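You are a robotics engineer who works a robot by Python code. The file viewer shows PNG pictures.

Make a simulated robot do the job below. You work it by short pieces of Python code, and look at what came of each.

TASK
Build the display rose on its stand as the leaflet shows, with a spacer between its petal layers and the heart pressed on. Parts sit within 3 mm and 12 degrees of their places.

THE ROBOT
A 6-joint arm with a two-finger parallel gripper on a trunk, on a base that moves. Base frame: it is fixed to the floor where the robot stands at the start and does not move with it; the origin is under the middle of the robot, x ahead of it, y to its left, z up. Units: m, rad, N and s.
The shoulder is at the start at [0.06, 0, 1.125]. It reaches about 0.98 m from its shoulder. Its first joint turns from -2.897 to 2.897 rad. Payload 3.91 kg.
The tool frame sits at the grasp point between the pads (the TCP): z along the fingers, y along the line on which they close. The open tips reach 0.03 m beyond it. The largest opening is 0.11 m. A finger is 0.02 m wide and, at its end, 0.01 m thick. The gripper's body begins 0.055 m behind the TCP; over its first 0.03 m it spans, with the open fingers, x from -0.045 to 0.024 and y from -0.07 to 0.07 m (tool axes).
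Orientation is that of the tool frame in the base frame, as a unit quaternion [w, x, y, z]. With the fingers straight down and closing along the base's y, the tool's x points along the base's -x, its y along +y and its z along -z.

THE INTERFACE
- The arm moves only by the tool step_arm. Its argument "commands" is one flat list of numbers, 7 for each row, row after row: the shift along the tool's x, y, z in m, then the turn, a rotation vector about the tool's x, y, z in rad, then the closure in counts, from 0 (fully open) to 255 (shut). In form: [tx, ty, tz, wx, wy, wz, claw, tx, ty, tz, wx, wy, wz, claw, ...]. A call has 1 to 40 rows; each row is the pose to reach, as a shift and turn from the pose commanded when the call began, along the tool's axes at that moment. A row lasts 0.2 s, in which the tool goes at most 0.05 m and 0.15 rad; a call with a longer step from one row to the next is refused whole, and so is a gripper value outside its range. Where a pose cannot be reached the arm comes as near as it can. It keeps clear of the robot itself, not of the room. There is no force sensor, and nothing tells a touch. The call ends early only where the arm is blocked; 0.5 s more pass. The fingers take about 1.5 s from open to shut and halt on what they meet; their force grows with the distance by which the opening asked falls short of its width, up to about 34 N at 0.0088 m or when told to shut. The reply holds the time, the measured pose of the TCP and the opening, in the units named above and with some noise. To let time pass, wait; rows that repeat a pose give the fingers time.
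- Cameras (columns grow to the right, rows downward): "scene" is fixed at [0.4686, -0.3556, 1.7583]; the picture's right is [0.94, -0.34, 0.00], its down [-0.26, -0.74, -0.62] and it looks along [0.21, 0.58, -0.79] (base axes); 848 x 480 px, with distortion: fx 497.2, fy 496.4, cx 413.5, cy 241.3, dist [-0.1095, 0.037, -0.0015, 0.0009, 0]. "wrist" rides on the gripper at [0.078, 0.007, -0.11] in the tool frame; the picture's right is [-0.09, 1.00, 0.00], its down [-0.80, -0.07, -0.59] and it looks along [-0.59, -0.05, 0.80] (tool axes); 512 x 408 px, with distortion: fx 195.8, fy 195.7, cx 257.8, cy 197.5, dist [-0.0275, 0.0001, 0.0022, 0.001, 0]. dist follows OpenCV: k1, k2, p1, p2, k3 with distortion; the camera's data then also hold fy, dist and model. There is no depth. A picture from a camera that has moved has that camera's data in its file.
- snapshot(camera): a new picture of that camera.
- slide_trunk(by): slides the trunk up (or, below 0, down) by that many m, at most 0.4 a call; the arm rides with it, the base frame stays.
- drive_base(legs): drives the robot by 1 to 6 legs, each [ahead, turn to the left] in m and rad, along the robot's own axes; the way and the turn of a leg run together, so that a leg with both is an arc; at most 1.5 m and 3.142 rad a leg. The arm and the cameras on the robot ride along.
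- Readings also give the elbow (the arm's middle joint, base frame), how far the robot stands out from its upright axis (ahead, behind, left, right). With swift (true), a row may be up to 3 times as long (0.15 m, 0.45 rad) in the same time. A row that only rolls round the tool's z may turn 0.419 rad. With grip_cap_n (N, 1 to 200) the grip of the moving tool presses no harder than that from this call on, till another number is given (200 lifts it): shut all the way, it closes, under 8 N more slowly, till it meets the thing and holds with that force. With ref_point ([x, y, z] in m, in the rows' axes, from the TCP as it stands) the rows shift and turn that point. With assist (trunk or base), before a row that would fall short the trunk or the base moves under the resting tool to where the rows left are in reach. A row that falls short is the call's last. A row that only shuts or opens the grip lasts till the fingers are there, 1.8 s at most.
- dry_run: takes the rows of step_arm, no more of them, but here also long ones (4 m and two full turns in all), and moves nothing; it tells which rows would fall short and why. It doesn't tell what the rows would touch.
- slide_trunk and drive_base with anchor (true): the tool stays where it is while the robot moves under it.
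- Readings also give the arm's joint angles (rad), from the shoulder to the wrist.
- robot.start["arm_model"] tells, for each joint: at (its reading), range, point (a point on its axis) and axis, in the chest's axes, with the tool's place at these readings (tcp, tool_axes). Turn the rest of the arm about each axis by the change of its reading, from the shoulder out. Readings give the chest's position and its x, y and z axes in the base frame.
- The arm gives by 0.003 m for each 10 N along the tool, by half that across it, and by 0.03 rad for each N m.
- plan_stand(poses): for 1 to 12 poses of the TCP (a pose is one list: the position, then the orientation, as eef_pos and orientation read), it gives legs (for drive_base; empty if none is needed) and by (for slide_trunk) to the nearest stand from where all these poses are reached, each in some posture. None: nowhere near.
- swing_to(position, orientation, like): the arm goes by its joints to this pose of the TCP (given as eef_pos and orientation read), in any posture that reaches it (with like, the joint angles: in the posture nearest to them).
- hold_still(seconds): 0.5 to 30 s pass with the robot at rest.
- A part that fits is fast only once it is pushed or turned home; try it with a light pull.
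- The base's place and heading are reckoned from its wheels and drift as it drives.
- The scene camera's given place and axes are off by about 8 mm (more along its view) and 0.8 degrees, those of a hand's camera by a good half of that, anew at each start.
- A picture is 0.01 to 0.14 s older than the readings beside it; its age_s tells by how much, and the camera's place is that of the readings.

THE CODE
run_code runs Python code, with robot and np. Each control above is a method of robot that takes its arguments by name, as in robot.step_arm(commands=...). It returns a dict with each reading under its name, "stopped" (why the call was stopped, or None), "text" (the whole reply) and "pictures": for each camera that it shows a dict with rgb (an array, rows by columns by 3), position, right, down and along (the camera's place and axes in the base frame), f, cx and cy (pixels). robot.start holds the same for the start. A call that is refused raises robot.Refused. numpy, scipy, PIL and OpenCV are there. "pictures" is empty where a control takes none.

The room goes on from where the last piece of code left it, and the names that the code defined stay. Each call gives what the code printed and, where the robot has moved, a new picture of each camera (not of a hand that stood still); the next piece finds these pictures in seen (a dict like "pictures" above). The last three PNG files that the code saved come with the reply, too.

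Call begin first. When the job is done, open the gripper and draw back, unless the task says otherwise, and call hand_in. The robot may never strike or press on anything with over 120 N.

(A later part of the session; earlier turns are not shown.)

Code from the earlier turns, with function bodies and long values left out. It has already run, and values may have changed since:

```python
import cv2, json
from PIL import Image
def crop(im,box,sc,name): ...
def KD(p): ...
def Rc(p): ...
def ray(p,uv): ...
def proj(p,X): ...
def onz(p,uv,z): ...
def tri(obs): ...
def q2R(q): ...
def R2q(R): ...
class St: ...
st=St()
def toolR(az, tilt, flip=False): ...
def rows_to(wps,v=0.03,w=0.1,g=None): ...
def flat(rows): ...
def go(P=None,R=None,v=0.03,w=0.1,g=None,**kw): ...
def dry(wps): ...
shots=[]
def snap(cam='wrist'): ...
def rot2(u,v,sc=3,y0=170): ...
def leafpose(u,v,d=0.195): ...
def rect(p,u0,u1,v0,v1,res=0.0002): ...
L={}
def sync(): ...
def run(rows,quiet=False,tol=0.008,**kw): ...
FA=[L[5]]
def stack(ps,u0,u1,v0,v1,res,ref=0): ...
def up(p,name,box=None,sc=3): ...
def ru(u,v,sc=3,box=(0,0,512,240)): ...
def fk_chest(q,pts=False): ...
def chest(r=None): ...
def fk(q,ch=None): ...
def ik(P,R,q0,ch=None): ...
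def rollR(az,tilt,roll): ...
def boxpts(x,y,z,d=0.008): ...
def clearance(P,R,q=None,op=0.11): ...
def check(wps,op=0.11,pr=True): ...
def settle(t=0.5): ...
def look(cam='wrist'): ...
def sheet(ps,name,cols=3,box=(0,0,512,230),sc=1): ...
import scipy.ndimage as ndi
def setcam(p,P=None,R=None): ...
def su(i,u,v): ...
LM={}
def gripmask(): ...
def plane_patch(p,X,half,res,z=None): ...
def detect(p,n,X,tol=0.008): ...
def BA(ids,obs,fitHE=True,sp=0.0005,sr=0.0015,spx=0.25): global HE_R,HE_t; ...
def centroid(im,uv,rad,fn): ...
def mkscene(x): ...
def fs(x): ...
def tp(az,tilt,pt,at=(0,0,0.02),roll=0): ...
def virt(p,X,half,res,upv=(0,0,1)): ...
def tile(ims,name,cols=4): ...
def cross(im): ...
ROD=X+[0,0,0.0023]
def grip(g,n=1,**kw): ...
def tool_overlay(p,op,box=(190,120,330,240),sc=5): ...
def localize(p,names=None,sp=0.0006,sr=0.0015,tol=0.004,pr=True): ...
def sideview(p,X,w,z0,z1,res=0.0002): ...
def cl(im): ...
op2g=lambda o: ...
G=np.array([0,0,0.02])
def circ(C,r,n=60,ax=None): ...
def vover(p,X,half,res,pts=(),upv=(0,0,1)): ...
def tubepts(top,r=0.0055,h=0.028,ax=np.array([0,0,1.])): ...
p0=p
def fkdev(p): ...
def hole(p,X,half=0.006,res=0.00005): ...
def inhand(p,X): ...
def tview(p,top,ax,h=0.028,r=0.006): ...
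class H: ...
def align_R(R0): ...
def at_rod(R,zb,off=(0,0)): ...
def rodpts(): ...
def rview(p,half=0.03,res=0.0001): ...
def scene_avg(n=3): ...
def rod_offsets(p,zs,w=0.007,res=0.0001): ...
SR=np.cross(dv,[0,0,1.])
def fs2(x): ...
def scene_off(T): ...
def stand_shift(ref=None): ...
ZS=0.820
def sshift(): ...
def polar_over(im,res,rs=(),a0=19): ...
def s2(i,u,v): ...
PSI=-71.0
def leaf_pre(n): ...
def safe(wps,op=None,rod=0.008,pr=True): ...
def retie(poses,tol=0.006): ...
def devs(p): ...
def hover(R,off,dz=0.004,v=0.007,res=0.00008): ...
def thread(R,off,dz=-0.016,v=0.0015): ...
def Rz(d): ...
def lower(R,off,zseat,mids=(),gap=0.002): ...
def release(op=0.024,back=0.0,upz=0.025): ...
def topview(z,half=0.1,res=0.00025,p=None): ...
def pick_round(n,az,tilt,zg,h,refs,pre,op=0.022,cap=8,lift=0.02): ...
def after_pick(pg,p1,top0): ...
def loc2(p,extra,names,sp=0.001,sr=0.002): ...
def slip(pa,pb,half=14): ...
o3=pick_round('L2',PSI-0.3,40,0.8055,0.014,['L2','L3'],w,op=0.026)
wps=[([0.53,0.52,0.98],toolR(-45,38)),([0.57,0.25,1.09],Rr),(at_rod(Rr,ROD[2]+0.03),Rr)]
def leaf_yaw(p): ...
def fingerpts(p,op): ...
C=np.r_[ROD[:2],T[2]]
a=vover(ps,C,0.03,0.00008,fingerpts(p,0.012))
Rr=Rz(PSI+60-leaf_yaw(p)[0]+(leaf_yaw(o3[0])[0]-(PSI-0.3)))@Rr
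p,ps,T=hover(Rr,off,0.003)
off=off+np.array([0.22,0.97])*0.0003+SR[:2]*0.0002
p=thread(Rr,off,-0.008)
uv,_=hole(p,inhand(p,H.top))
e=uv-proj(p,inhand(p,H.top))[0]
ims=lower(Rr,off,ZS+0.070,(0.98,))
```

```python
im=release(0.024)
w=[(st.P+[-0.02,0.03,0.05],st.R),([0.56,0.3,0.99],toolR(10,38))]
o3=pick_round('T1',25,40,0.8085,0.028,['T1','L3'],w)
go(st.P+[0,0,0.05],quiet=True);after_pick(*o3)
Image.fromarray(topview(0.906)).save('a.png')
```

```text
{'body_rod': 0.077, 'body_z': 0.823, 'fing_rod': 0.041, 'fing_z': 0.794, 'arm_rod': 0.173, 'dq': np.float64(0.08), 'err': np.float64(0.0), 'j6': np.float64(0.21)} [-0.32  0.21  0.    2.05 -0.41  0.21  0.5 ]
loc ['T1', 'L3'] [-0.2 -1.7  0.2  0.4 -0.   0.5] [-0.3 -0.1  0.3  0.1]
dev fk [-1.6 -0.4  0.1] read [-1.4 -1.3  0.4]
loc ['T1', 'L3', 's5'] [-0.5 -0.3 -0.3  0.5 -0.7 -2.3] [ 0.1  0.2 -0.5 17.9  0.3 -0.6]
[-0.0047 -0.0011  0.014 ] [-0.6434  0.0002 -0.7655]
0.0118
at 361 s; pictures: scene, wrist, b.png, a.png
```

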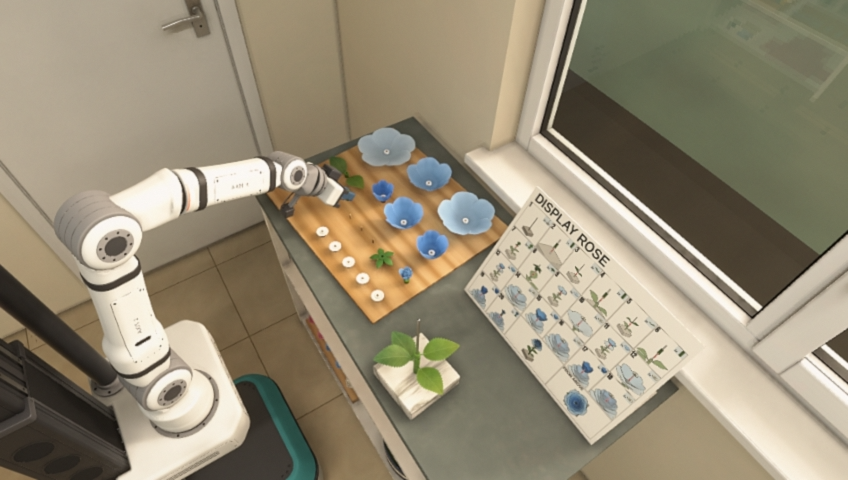

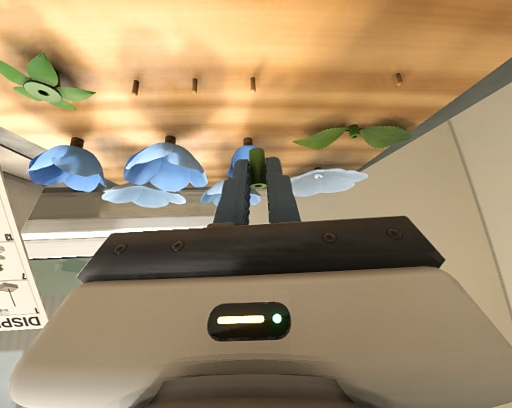

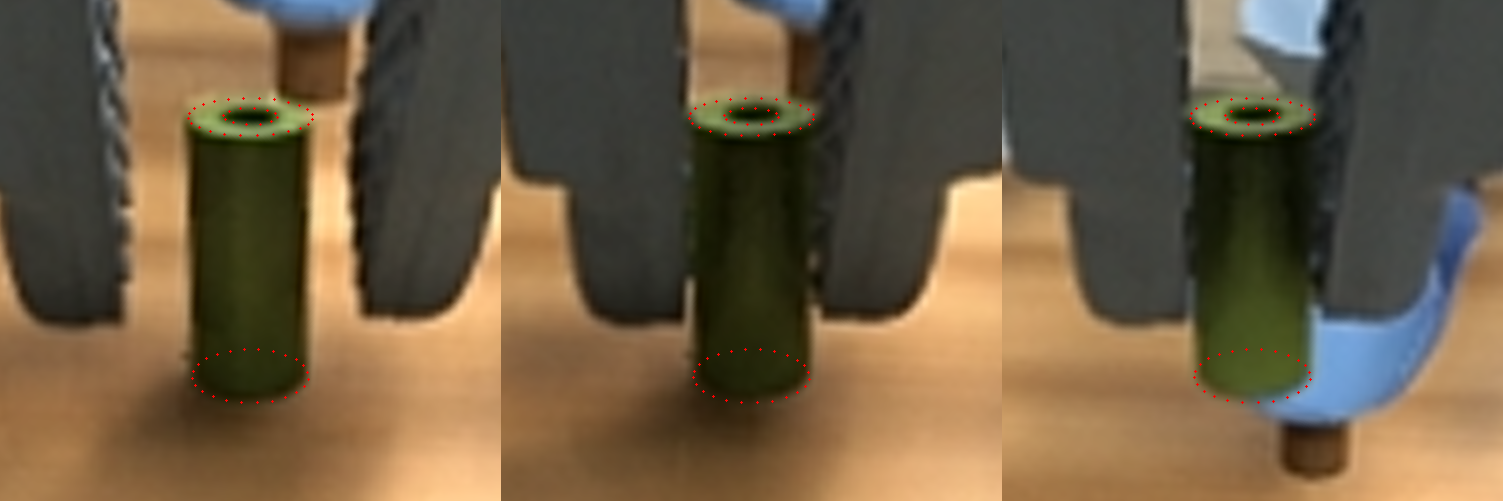

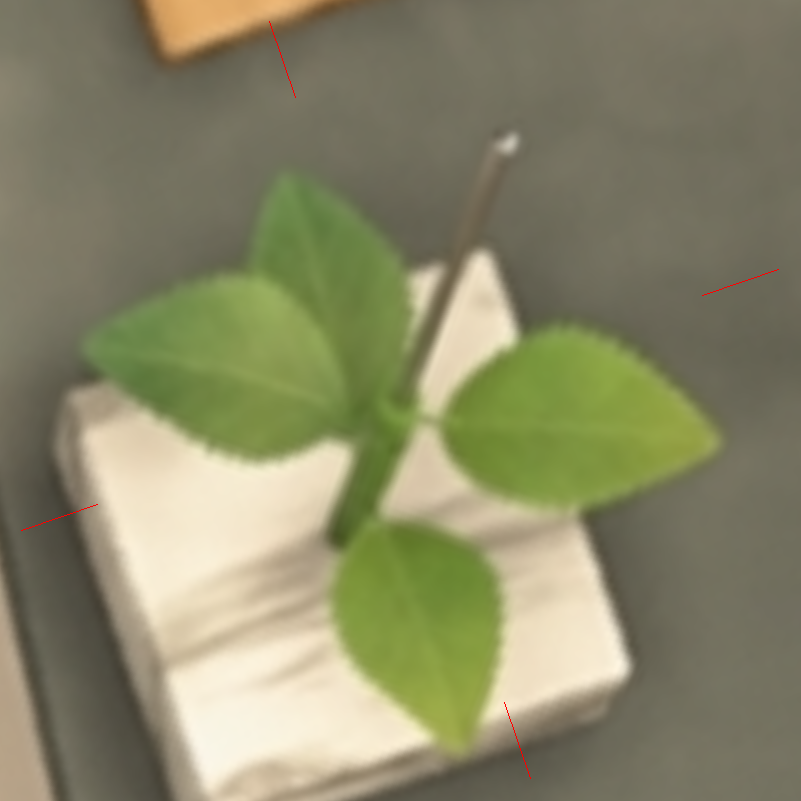

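```python
LM.pop('T1')
Rr=align_R(toolR(-17,40))
wps=[([0.60,0.33,1.0],toolR(15,40)),([0.59,0.2,1.09],toolR(0,40)),(at_rod(Rr,ROD[2]+0.025),Rr)]
safe(wps);run(rows_to(wps),quiet=True);off=SR[:2]*0.0005+np.array([0.29,0.96])*0.0003;p,ps,T=hover(Rr,off)
uv,a=hole(ps,T,0.008);e=onz(ps,uv,T[2])-np.r_[ROD[:2],T[2]];print(e,e@SR)
```

```text
{'body_rod': 0.11, 'body_z': 0.91, 'fing_rod': 0.031, 'fing_z': 0.882, 'arm_rod': 0.201, 'dq': np.float64(0.06), 'err': np.float64(0.0), 'j6': np.float64(0.43)} [ 0.56 -0.04  0.    1.58  0.02  0.9  -0.03]
dev fk [ 0.3 -0.2  0.4] read [ 0.2 -0.1 -0.2]
[0.0019 0.0003 0.    ] 0.001645232192744176
at 367 s; pictures: scene, wrist, a.png
```

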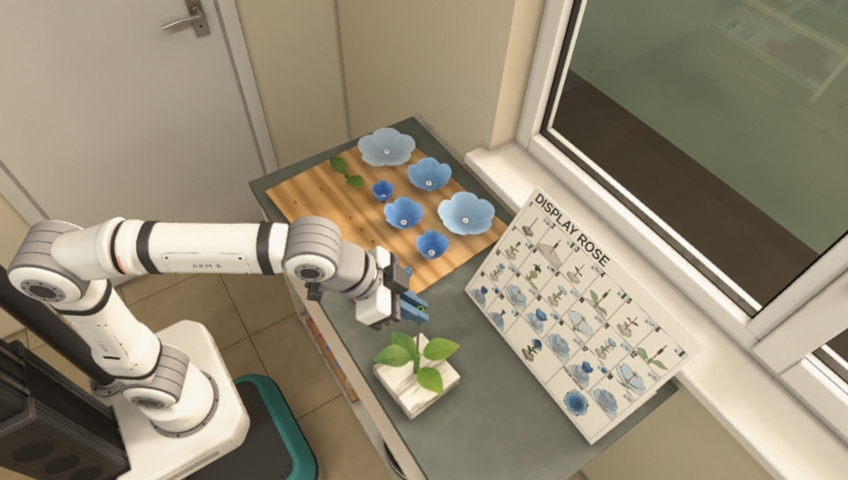

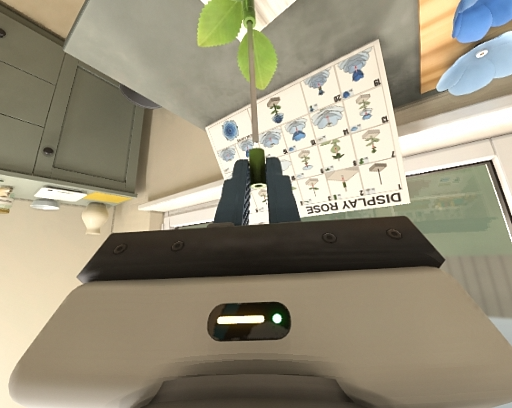

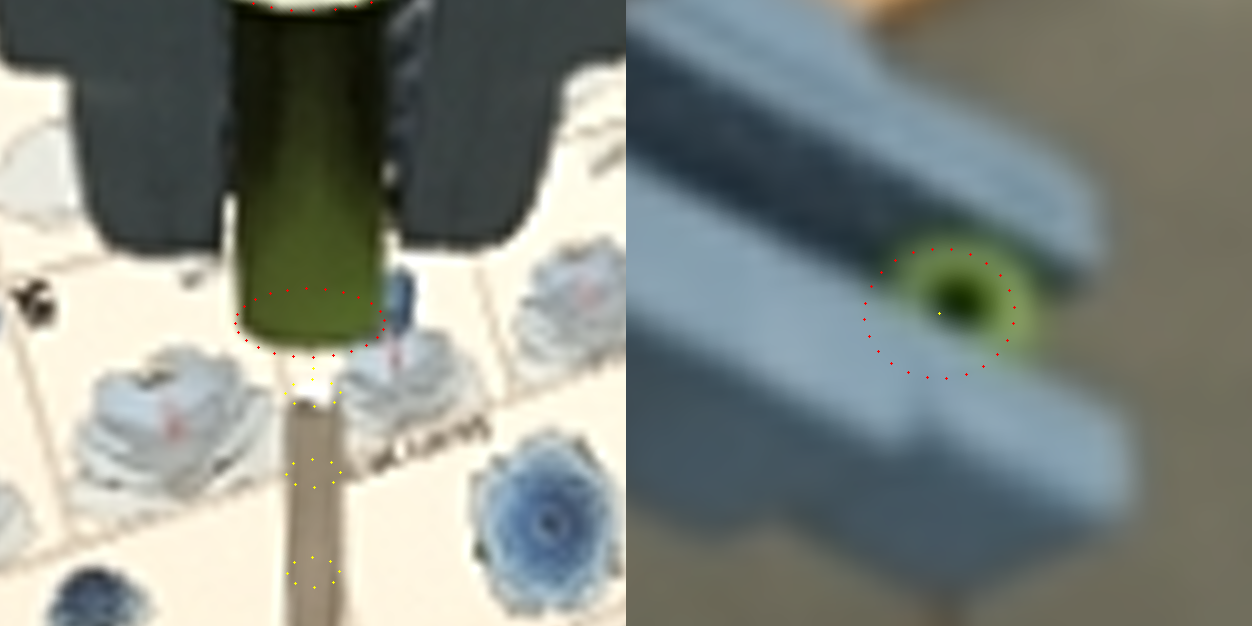

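```python
H.top=H.top+H.ax*0.0003
off=off-SR[:2]*0.0015-np.array([0.29,0.96])*0.0003;p,ps,T=hover(Rr,off,0.003,v=0.002)
uv,a=hole(ps,T,0.008);e=onz(ps,uv,T[2])-np.r_[ROD[:2],T[2]];print(e,e@SR)
Image.open('a.png').save('c.png')
assert abs(e@SR)<0.0006
p=thread(Rr,off,-0.012)
uv,_=hole(p,inhand(p,H.top));e=uv-proj(p,inhand(p,H.top))[0];print(e);assert np.abs(e).max()<1.2
ims=lower(Rr,off,ZS+0.084,(0.97,))
ims.append(release(0.024));tile(ims,'b.png',3)
```

```text
dev fk [ 1.3 -0.3  0.7] read [1.6 0.1 1.5]
[0.0009 0.0007 0.    ] 0.0005464833579267754
dev fk [ 0.5 -0.4 -0.1] read [ 1.2 -0.6  0.8]
[(0.94, [1.04, 2.05]), (1.0, [0.02, -0.0]), (1.0, [-0.04, 0.03])] 0.0118
[-0.0289 -0.1126]
0.97 [(0.94, [0.72, 1.7]), (1.0, [0.06, 0.0]), (1.0, [-0.0, 0.02])]
[(0.82, [2.99, 5.54]), (1.0, [0.02, -0.01]), (1.0, [-0.03, 0.03])]
at 381 s; pictures: scene, wrist, c.png, a.png, b.png
```

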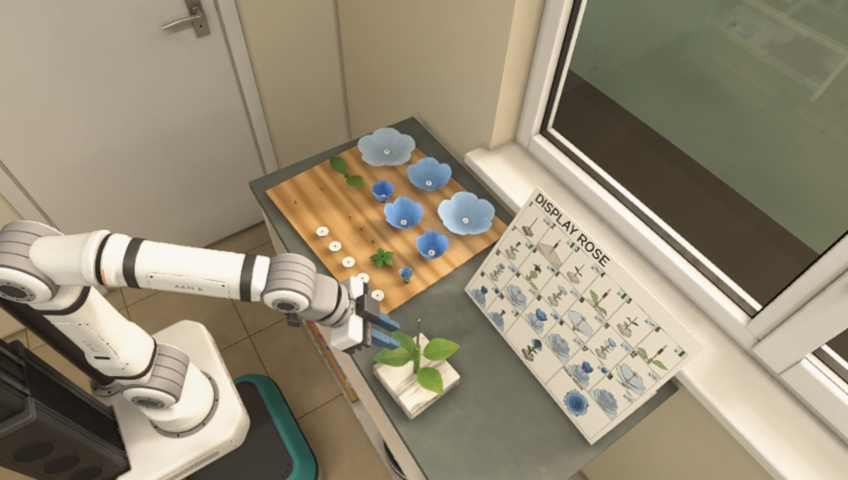

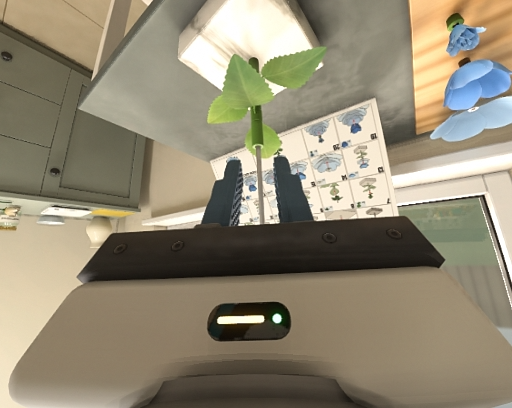

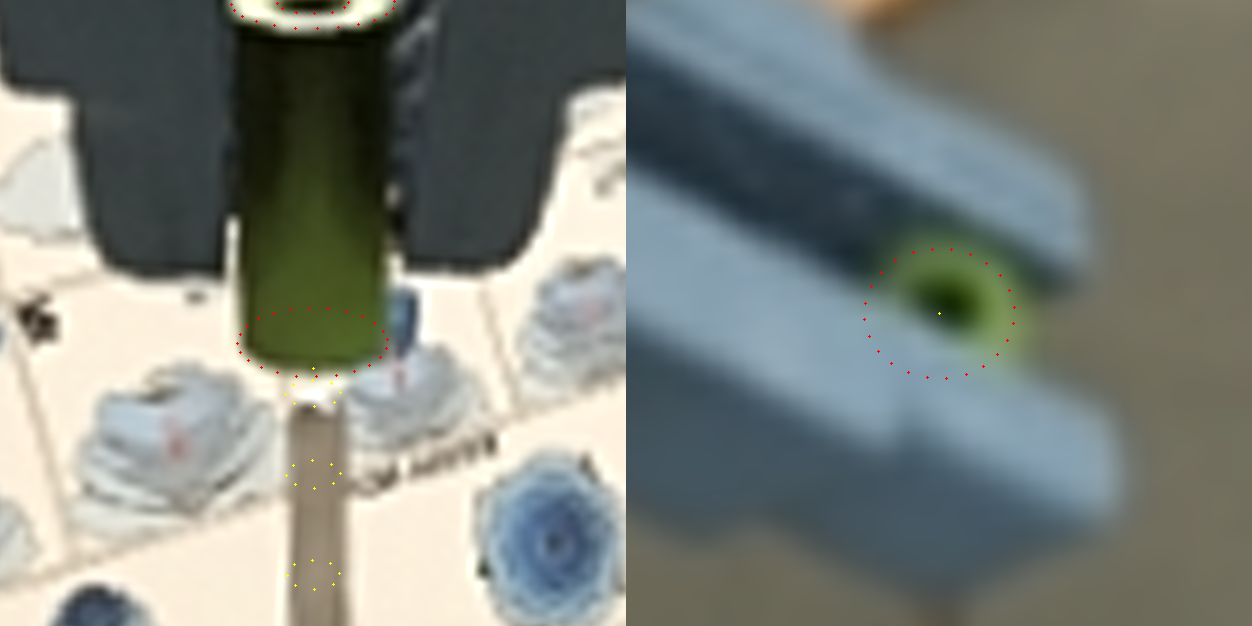

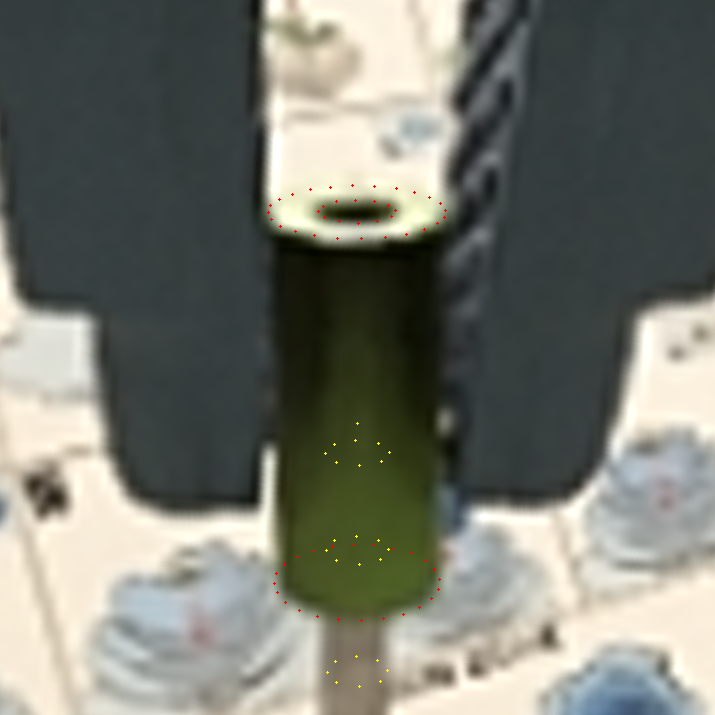

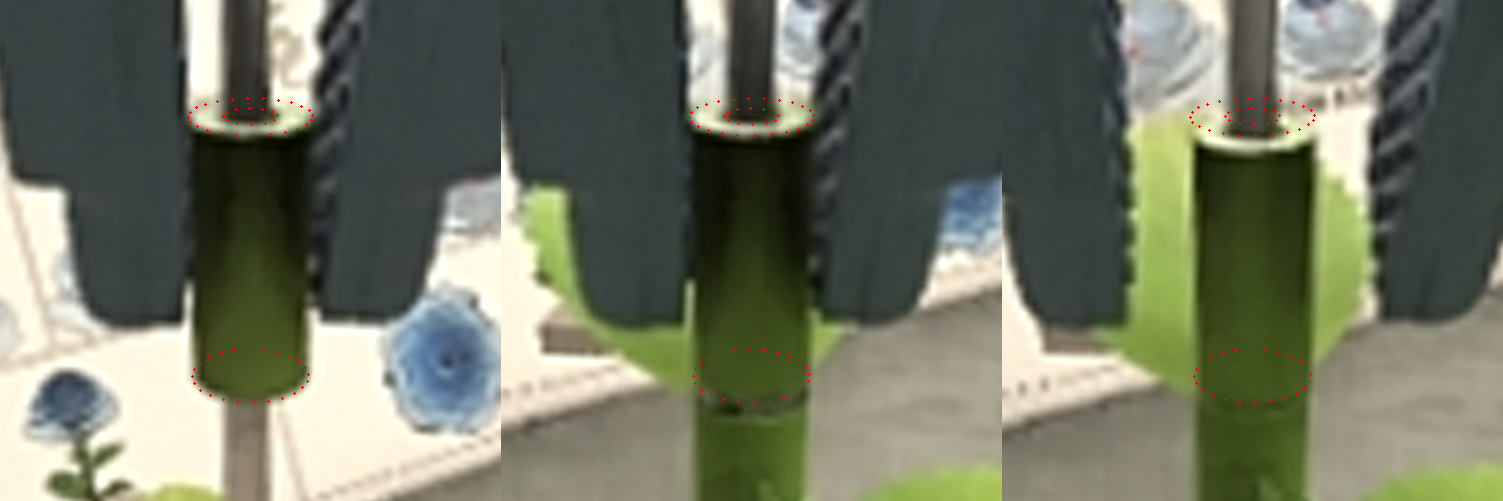

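```python
P,R=tp(PSI-0.3,36,np.r_[LM['L3'][:2],0.8055],G)
print(ik(P+[0,0,0.03],R,[-0.64,1.12,0,0.46,-0.62,1.91,2.02]))
print(clearance(*tp(49,36,np.r_[ROD[:2],0.952],G),None,0.012))
def pick_round(n,az,tilt,zg,h,refs,pre,op=0.022,cap=8,lift=0.02,hi=0.05):
    P,R=tp(az,tilt,np.r_[LM[n][:2],zg],G)
    wps=pre+[(P+[0,0,hi],R),(P+[0,0,0.018],R)]
    safe(wps+[(P,R)]);run(rows_to(wps[:-1],0.025,0.08,g=op2g(op)),quiet=True);run(rows_to(wps[-1:],0.01),quiet=True);settle(0.8);p=setcam(look())
    x=loc2(p,[(m,hole(p,LM[m])[0]) for m in refs],[k for k in LM if k[0]=='s'])
    assert np.linalg.norm(x[:3])<0.003
    P=P-x[:3]*[0.6,0.6,0.5]
    go(P,R,v=0.005,quiet=True);settle(0.8);p=setcam(look());devs(p)
    loc2(p,[(m,hole(p,LM[m]+x[:3]*[0,0,-1])[0]) for m in refs],[k for k in LM if k[0]=='s']);pg=p
    H.top=(LM[n]-p['tP'])@p['tR'];H.ax=np.array([0,0,1.])@p['tR'];H.h=h;H.r=0.006;print(H.top,H.ax);top0=H.top.copy()
    grip(255,grip_cap_n=cap);r=settle(0.5);print(r['opening']);H.top[1]=-0.0002;p1=setcam(look())
    go(st.P+[0,0,lift],v=0.004,quiet=True);return pg,p1,top0
w=[(st.P+[-0.02,0.03,0.04],st.R),([0.56,0.3,0.99],toolR(-10,30)),([0.60,0.56,0.91],toolR(-30,25)),tp(-55,30,np.r_[LM['L3'][:2],0.855],G)]
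o3=pick_round('L3',PSI-0.3,36,0.8055,0.014,['L3'],w,op=0.026,hi=0.028,cap=10)
after_pick(*o3)
```

```text
(array([-0.6227,  1.1138,  0.    ,  0.3616, -0.5765,  1.9571,  1.9663]), np.float64(7.7721579656158e-12))
{'body_rod': np.float64(0.009464908569841588), 'body_z': np.float64(0.9774416503394845), 'fing_rod': np.float64(0.0060644336818311195), 'fing_z': np.float64(0.9380319775333257)}
{'body_rod': 0.09, 'body_z': 0.831, 'fing_rod': 0.046, 'fing_z': 0.792, 'arm_rod': 0.187, 'dq': np.float64(0.15), 'err': np.float64(0.0), 'j6': np.float64(0.69)} [-0.62  1.07  0.    0.53 -0.55  1.85  2.04]
loc ['L3'] [-0.8  0.3 -0.8  0.1  0.1 -0. ] [-0.1 -0.1]
dev fk [ 0.1 -0.4 -0.1] read [ 0.1 -0.5  0.2]
loc ['L3'] [ 0.1  0.2 -0.3  0.  -0.   0. ] [ 0. -0.]
[ 0.0025 -0.0005  0.0232] [-0.5878  0.     -0.809 ]
0.0116
at 396 s; pictures: scene, wrist, b.png
```

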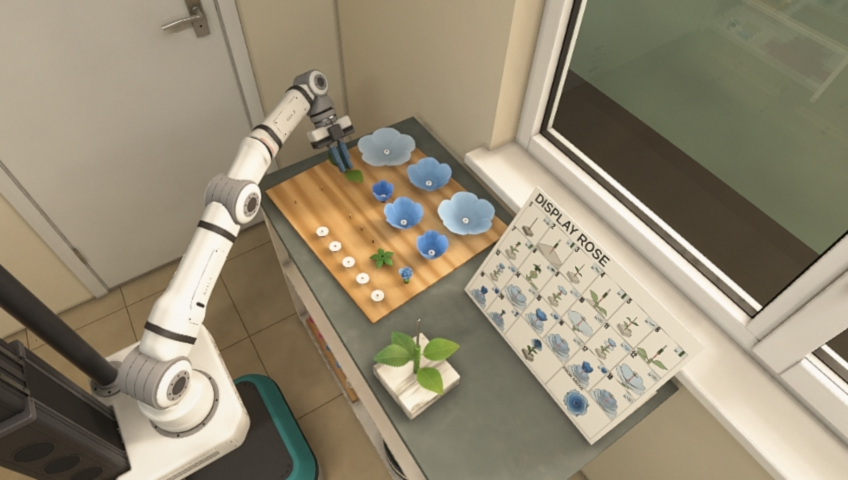

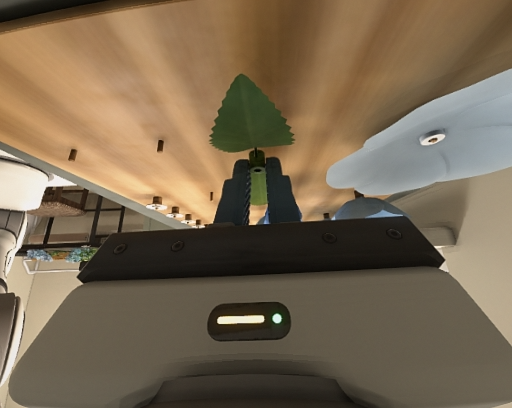

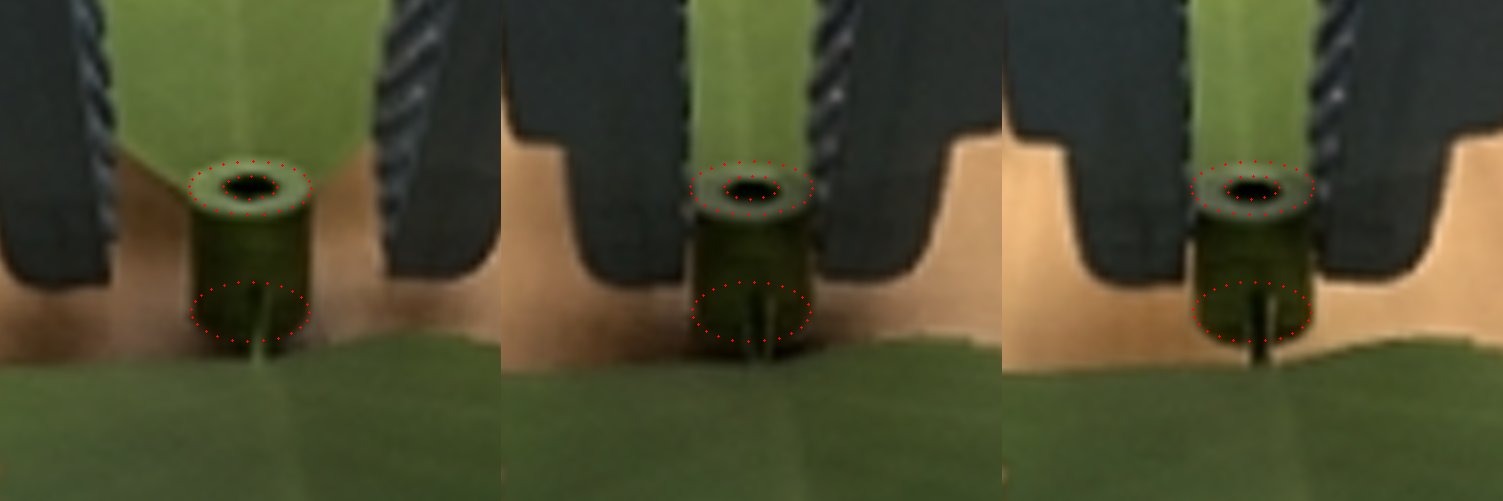

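```python
LM.pop('L3');H.top=H.top-H.ax*0.0004
Rr=align_R(toolR(PSI+120-1.0,36))
wps=[(st.P+[-0.03,-0.01,0.012],st.R),(st.P+[-0.09,-0.07,0.09],st.R),([0.54,0.42,1.0],toolR(-30,36)),([0.56,0.25,1.09],toolR(20,36)),(at_rod(Rr,ROD[2]+0.03),Rr)]
safe(wps+[(at_rod(Rr,ZS+0.113),Rr)],rod=0.006)
run(rows_to(wps,0.02,0.07),quiet=True);off=np.zeros(2);p,ps,T=hover(Rr,off)
C=np.r_[ROD[:2],T[2]];Image.fromarray(vover(ps,C,0.03,0.00008,fingerpts(p,0.012))).save('c.png')
Image.fromarray(cl(sideview(p,ROD,0.015,0.87,1.06,0.0002))).save('b.png')
```

```text
{'body_rod': 0.009, 'body_z': 0.857, 'fing_rod': 0.001, 'fing_z': 0.818, 'arm_rod': 0.104, 'dq': np.float64(0.23), 'err': np.float64(0.0), 'j6': np.float64(0.93)} [ 0.8   0.23  0.    1.58  0.65  1.28 -1.57]
dev fk [0.3 0.  0.2] read [ 0.3 -1.4 -0.1]
at 408 s; pictures: scene, wrist, a.png, c.png, b.png
```

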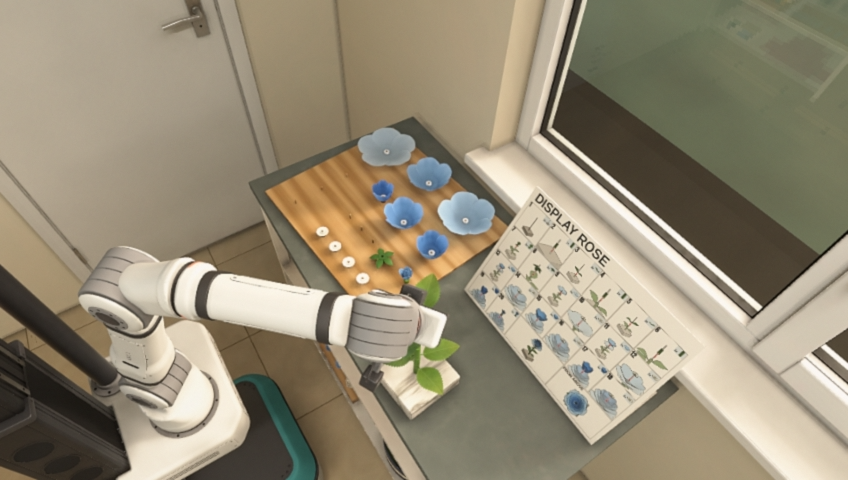

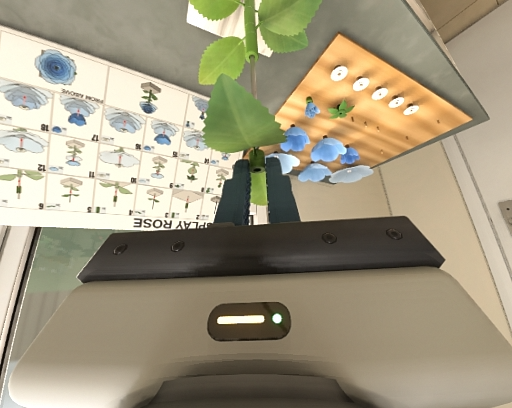

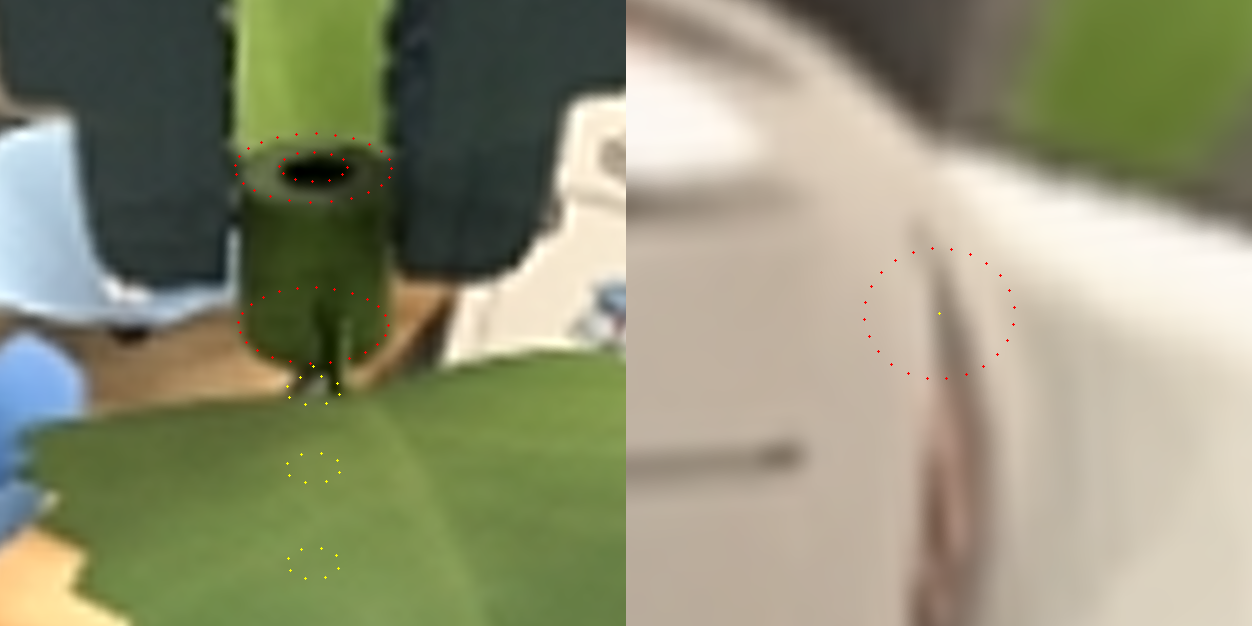

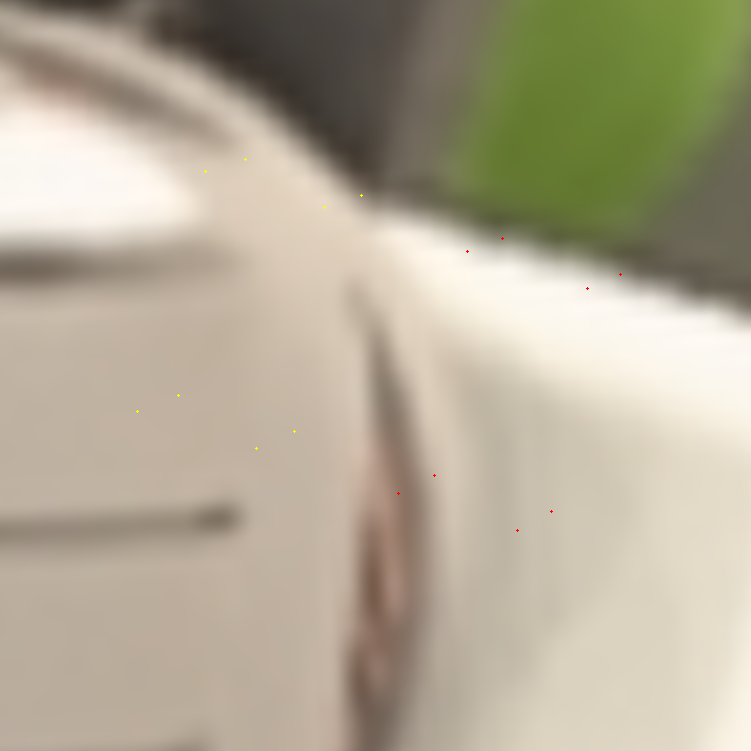

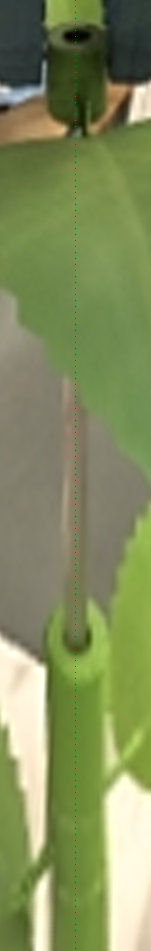

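```python
H.top[1]=-0.0005;H.top=H.top-H.ax*0.0003
def leaf_yaw2(p,uv):
    T=inhand(p,H.top);X=onz(p,uv,T[2]-0.001);d=T-X;return np.degrees(np.arctan2(d[1],d[0])),np.linalg.norm(d[:2])
crop(p['rgb'],(190,50,310,170),8,'c.png')
print(leaf_yaw2(p,(221.5,72.5)),leaf_yaw(o3[0]))
p=thread(Rr,off,-0.008)
uv,_=hole(p,inhand(p,H.top));e=uv-proj(p,inhand(p,H.top))[0];print(e)
```

```text
(np.float64(53.26598394188593), np.float64(0.08174334941054606)) (np.float64(-71.03814207558865), np.float64(0.07962396232372865), (np.float64(241.38010204081633), np.float64(74.875)))
dev fk [ 0.4 -0.3 -0.1] read [1.  1.2 0.8]
[(0.4, [5.84, -1.45]), (1.0, [0.03, 0.01]), (1.0, [-0.02, 0.02])] 0.0115
[-0.388  -0.3335]
at 411 s; pictures: scene, wrist, c.png, a.png
```

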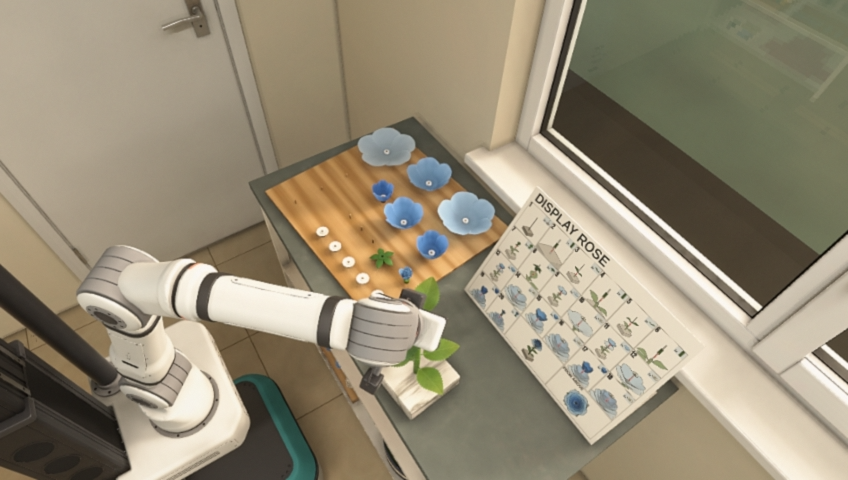

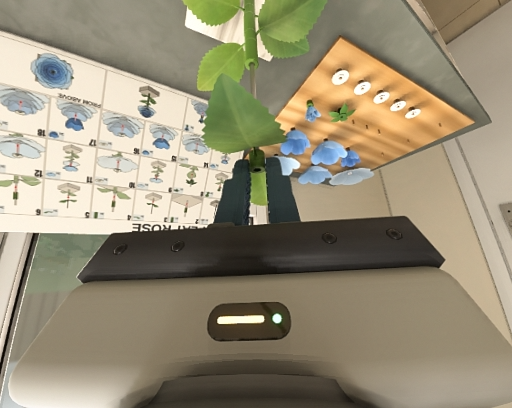

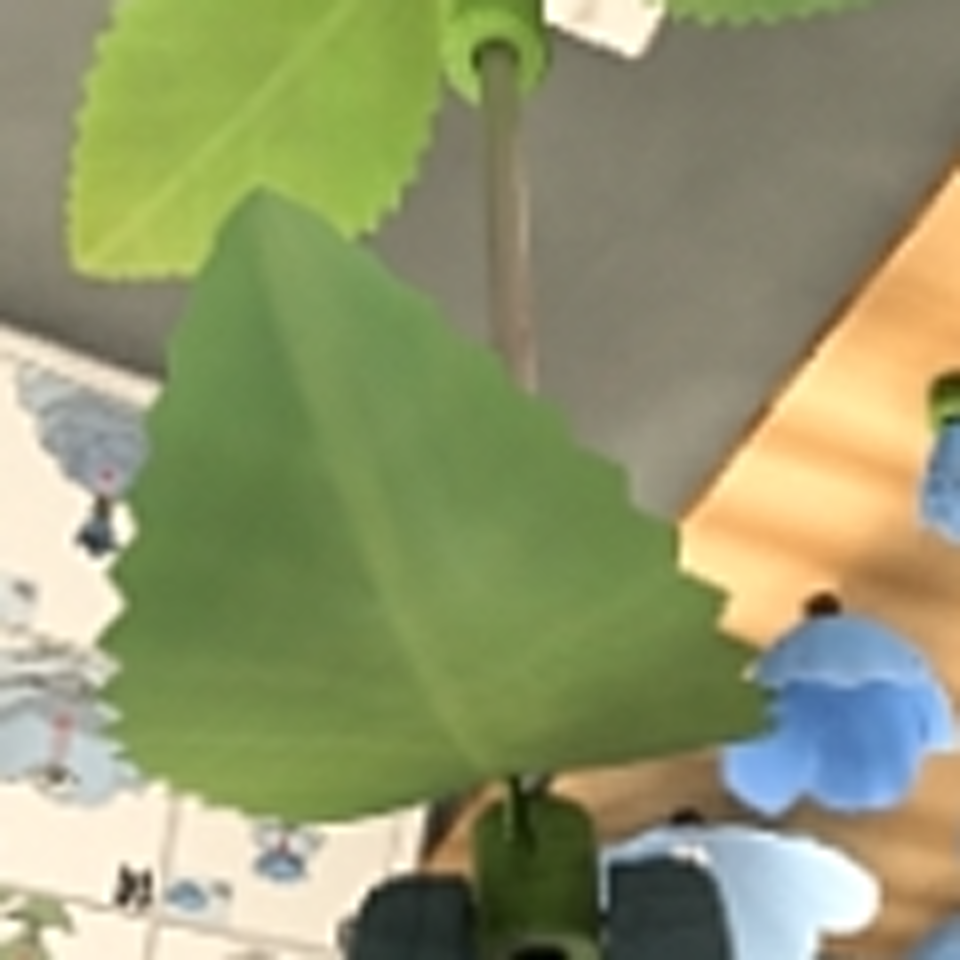

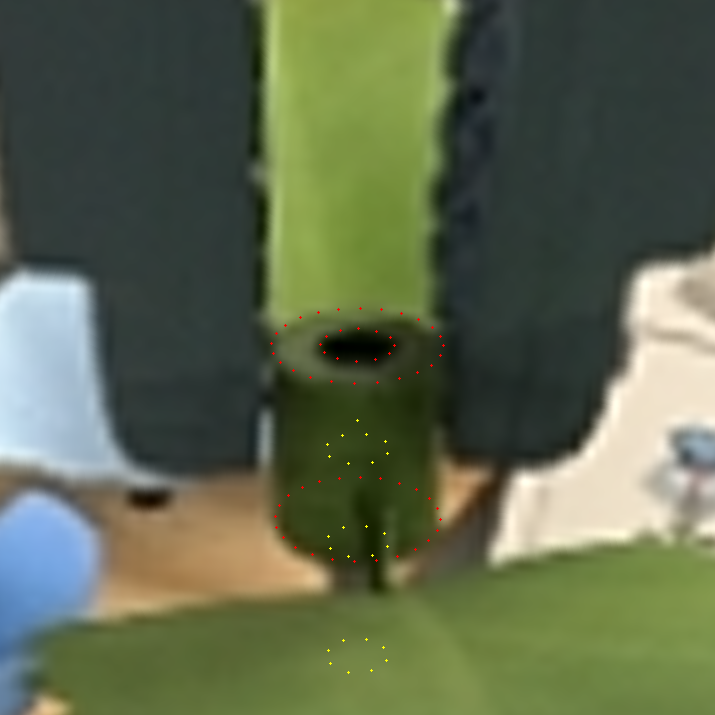

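```python
go(at_rod(Rr,1.01,off),v=0.004,quiet=True)
Rr=Rz(-4)@Rr
ims=lower(Rr,off,ZS+0.112,(0.98,))
ims.append(release(0.024,back=0.008,upz=0.025));tile(ims,'b.png',3)
w=[(st.P+[-0.03,0.0,0.08],st.R),([0.56,0.22,1.09],toolR(20,30))]
safe(w);run(rows_to(w,g=0),quiet=True)
Image.fromarray(topview(0.948)).save('a.png')
```

```text
0.98 [None, (1.0, [0.03, 0.02]), (1.0, [-0.03, 0.04])]
[(0.42, [-9.65, -1.84]), (1.0, [0.01, 0.03]), (1.0, [-0.01, 0.03])]
{'body_rod': 0.11, 'body_z': 1.06, 'fing_rod': 0.046, 'fing_z': 1.02, 'arm_rod': 0.204, 'dq': np.float64(0.15), 'err': np.float64(0.0), 'j6': np.float64(1.15)} [ 0.23 -0.13  0.    1.63  0.18  1.15 -0.37]
at 423 s; pictures: scene, wrist, b.png, a.png
```

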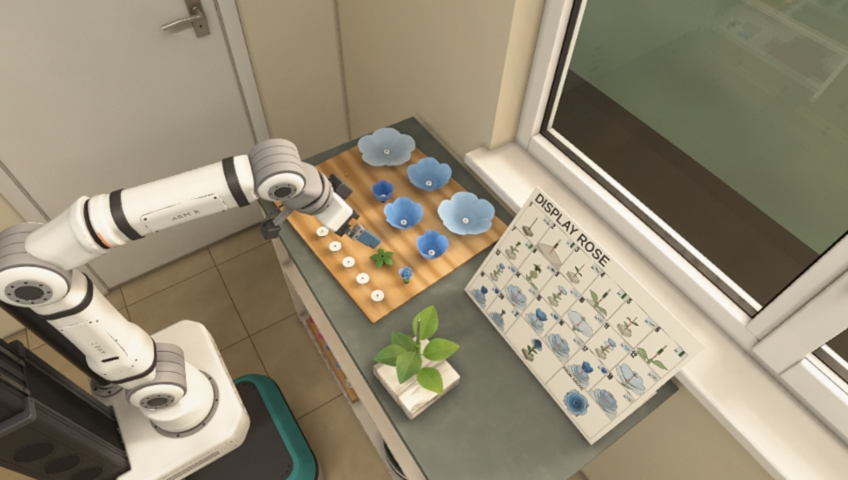

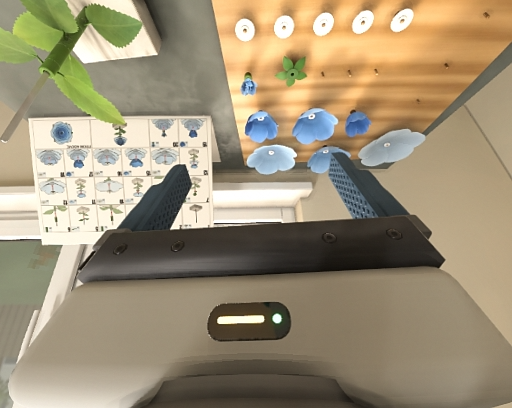

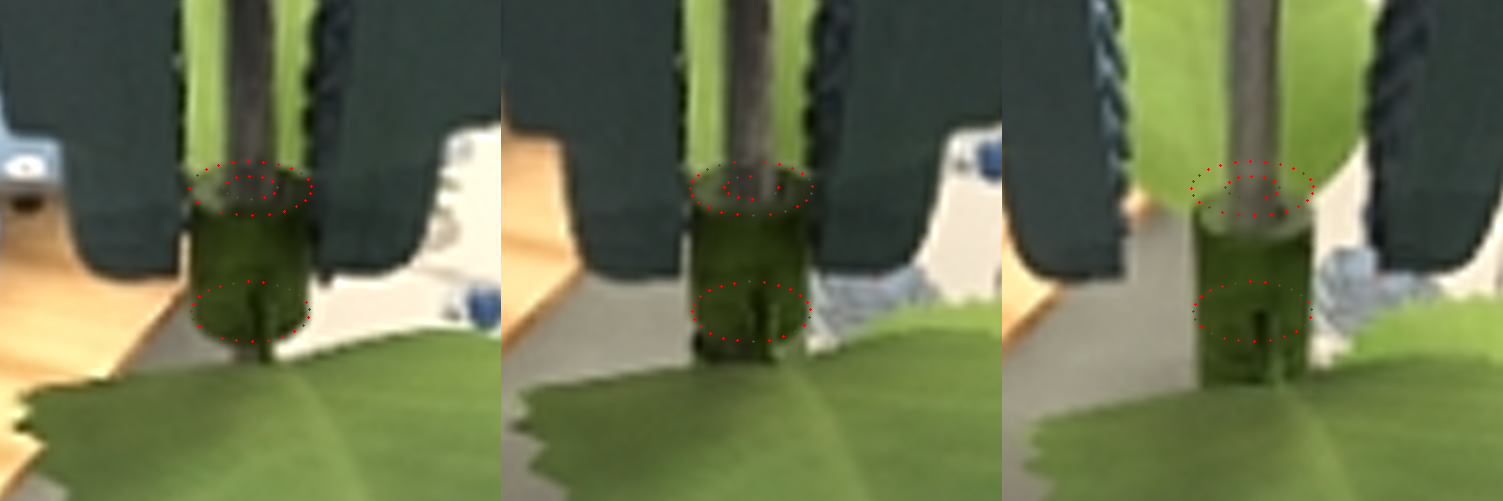

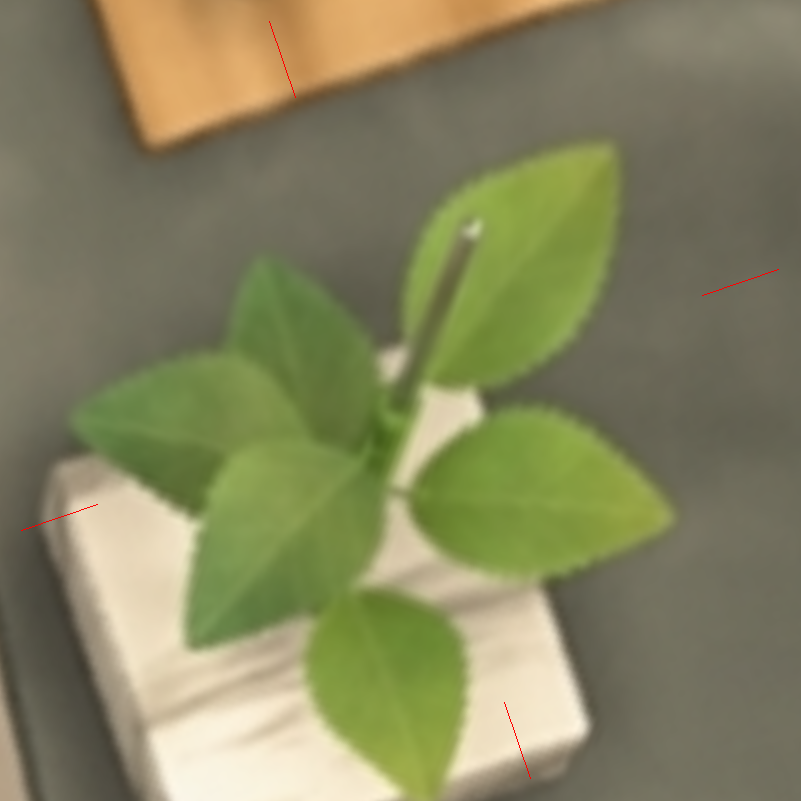

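```python
def stack2(ps,u0,u1,v0,v1,res,m=0.03):
    g=lambda a:cv2.GaussianBlur(cv2.cvtColor(a,cv2.COLOR_RGB2GRAY),(0,0),2)
    ref=rect(ps[0],u0,u1,v0,v1,res).astype(np.float32);out=[]
    for p in ps:
        big=rect(p,u0-m,u1+m,v0-m,v1+m,res).astype(np.float32)
        cc=cv2.matchTemplate(cv2.resize(g(big),None,fx=.25,fy=.25),cv2.resize(g(ref),None,fx=.25,fy=.25),cv2.TM_CCOEFF_NORMED);y,x=np.unravel_index(cc.argmax(),cc.shape)
        M=np.array([[1,0,4*x],[0,1,4*y]],np.float32)
        try: c,M=cv2.findTransformECC(g(ref),g(big),M,cv2.MOTION_AFFINE,(3,100,1e-6))
        except Exception: continue
        print(p['id'],round(c,3),end='; ')
        if c>0.94: out.append(cv2.warpAffine(big,M,ref.shape[1::-1],flags=cv2.INTER_CUBIC|cv2.WARP_INVERSE_MAP))
    a=np.mean(out,0);return np.clip(a+1.0*(a-cv2.GaussianBlur(a,(0,0),0.0005/res)),0,255).astype(np.uint8)
a=stack2([L[0],L[1],L[2],L[3],L[4]]+FA[1:],0.078,0.132,0.137,0.196,0.00006)
Image.fromarray(a).save('a.png')
tile([vover(q,LM['cal']-[0,0,0.008],0.04,0.00013,[tubepts(LM['cal'],0.011,0.022)]) for q in (shots[33],shots[34],p0,shots[32])],'b.png',2)
for k,(u,v) in enumerate([(402,1100),(237,963),(61,1075),(110,1282),(322,1297)]):
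    uv2=[(853,1113),(695,977),(514,1092),(567,1296),(778,1309)][k];uv3=[(1314,1103),(1149,966),(973,1075),(1023,1283),(1240,1298)][k];ob=[]
    for j,(sid,(uu,vv)) in enumerate(zip((30,23,35),((u,v),uv2,uv3))):
        W=plane_patch(shots[sid],LM['cal'],0.04,0.04/230,0.803)[1];ob.append((shots[sid],proj(shots[sid],W[vv-920,uu-460*j])[0]))
    X,e=tri(ob);d=X-LM['cal'];print(np.degrees(np.arctan2(d[1],d[0])).round(1),np.linalg.norm(d[:2]).round(4),X[2].round(4),e)
```

```text
5 1.0; 6 0.984; 7 0.983; 8 0.48; 9 0.355; 11 0.002; 12 0.944; 13 0.537; 14 0.382; 15 0.473; 16 0.674; 14.2 0.0314 0.8004 [0.0003, 0.0004, 0.0001]
86.7 0.0318 0.8003 [0.0002, 0.0003, 0.0002]
157.6 0.0316 0.7997 [0.0002, 0.0003, 0.0004]
-130.1 0.0318 0.8002 [0.0002, 0.0002, 0.0002]
-57.9 0.0315 0.8009 [0.0002, 0.0003, 0.0005]
at 423 s; pictures: a.png, b.png
```

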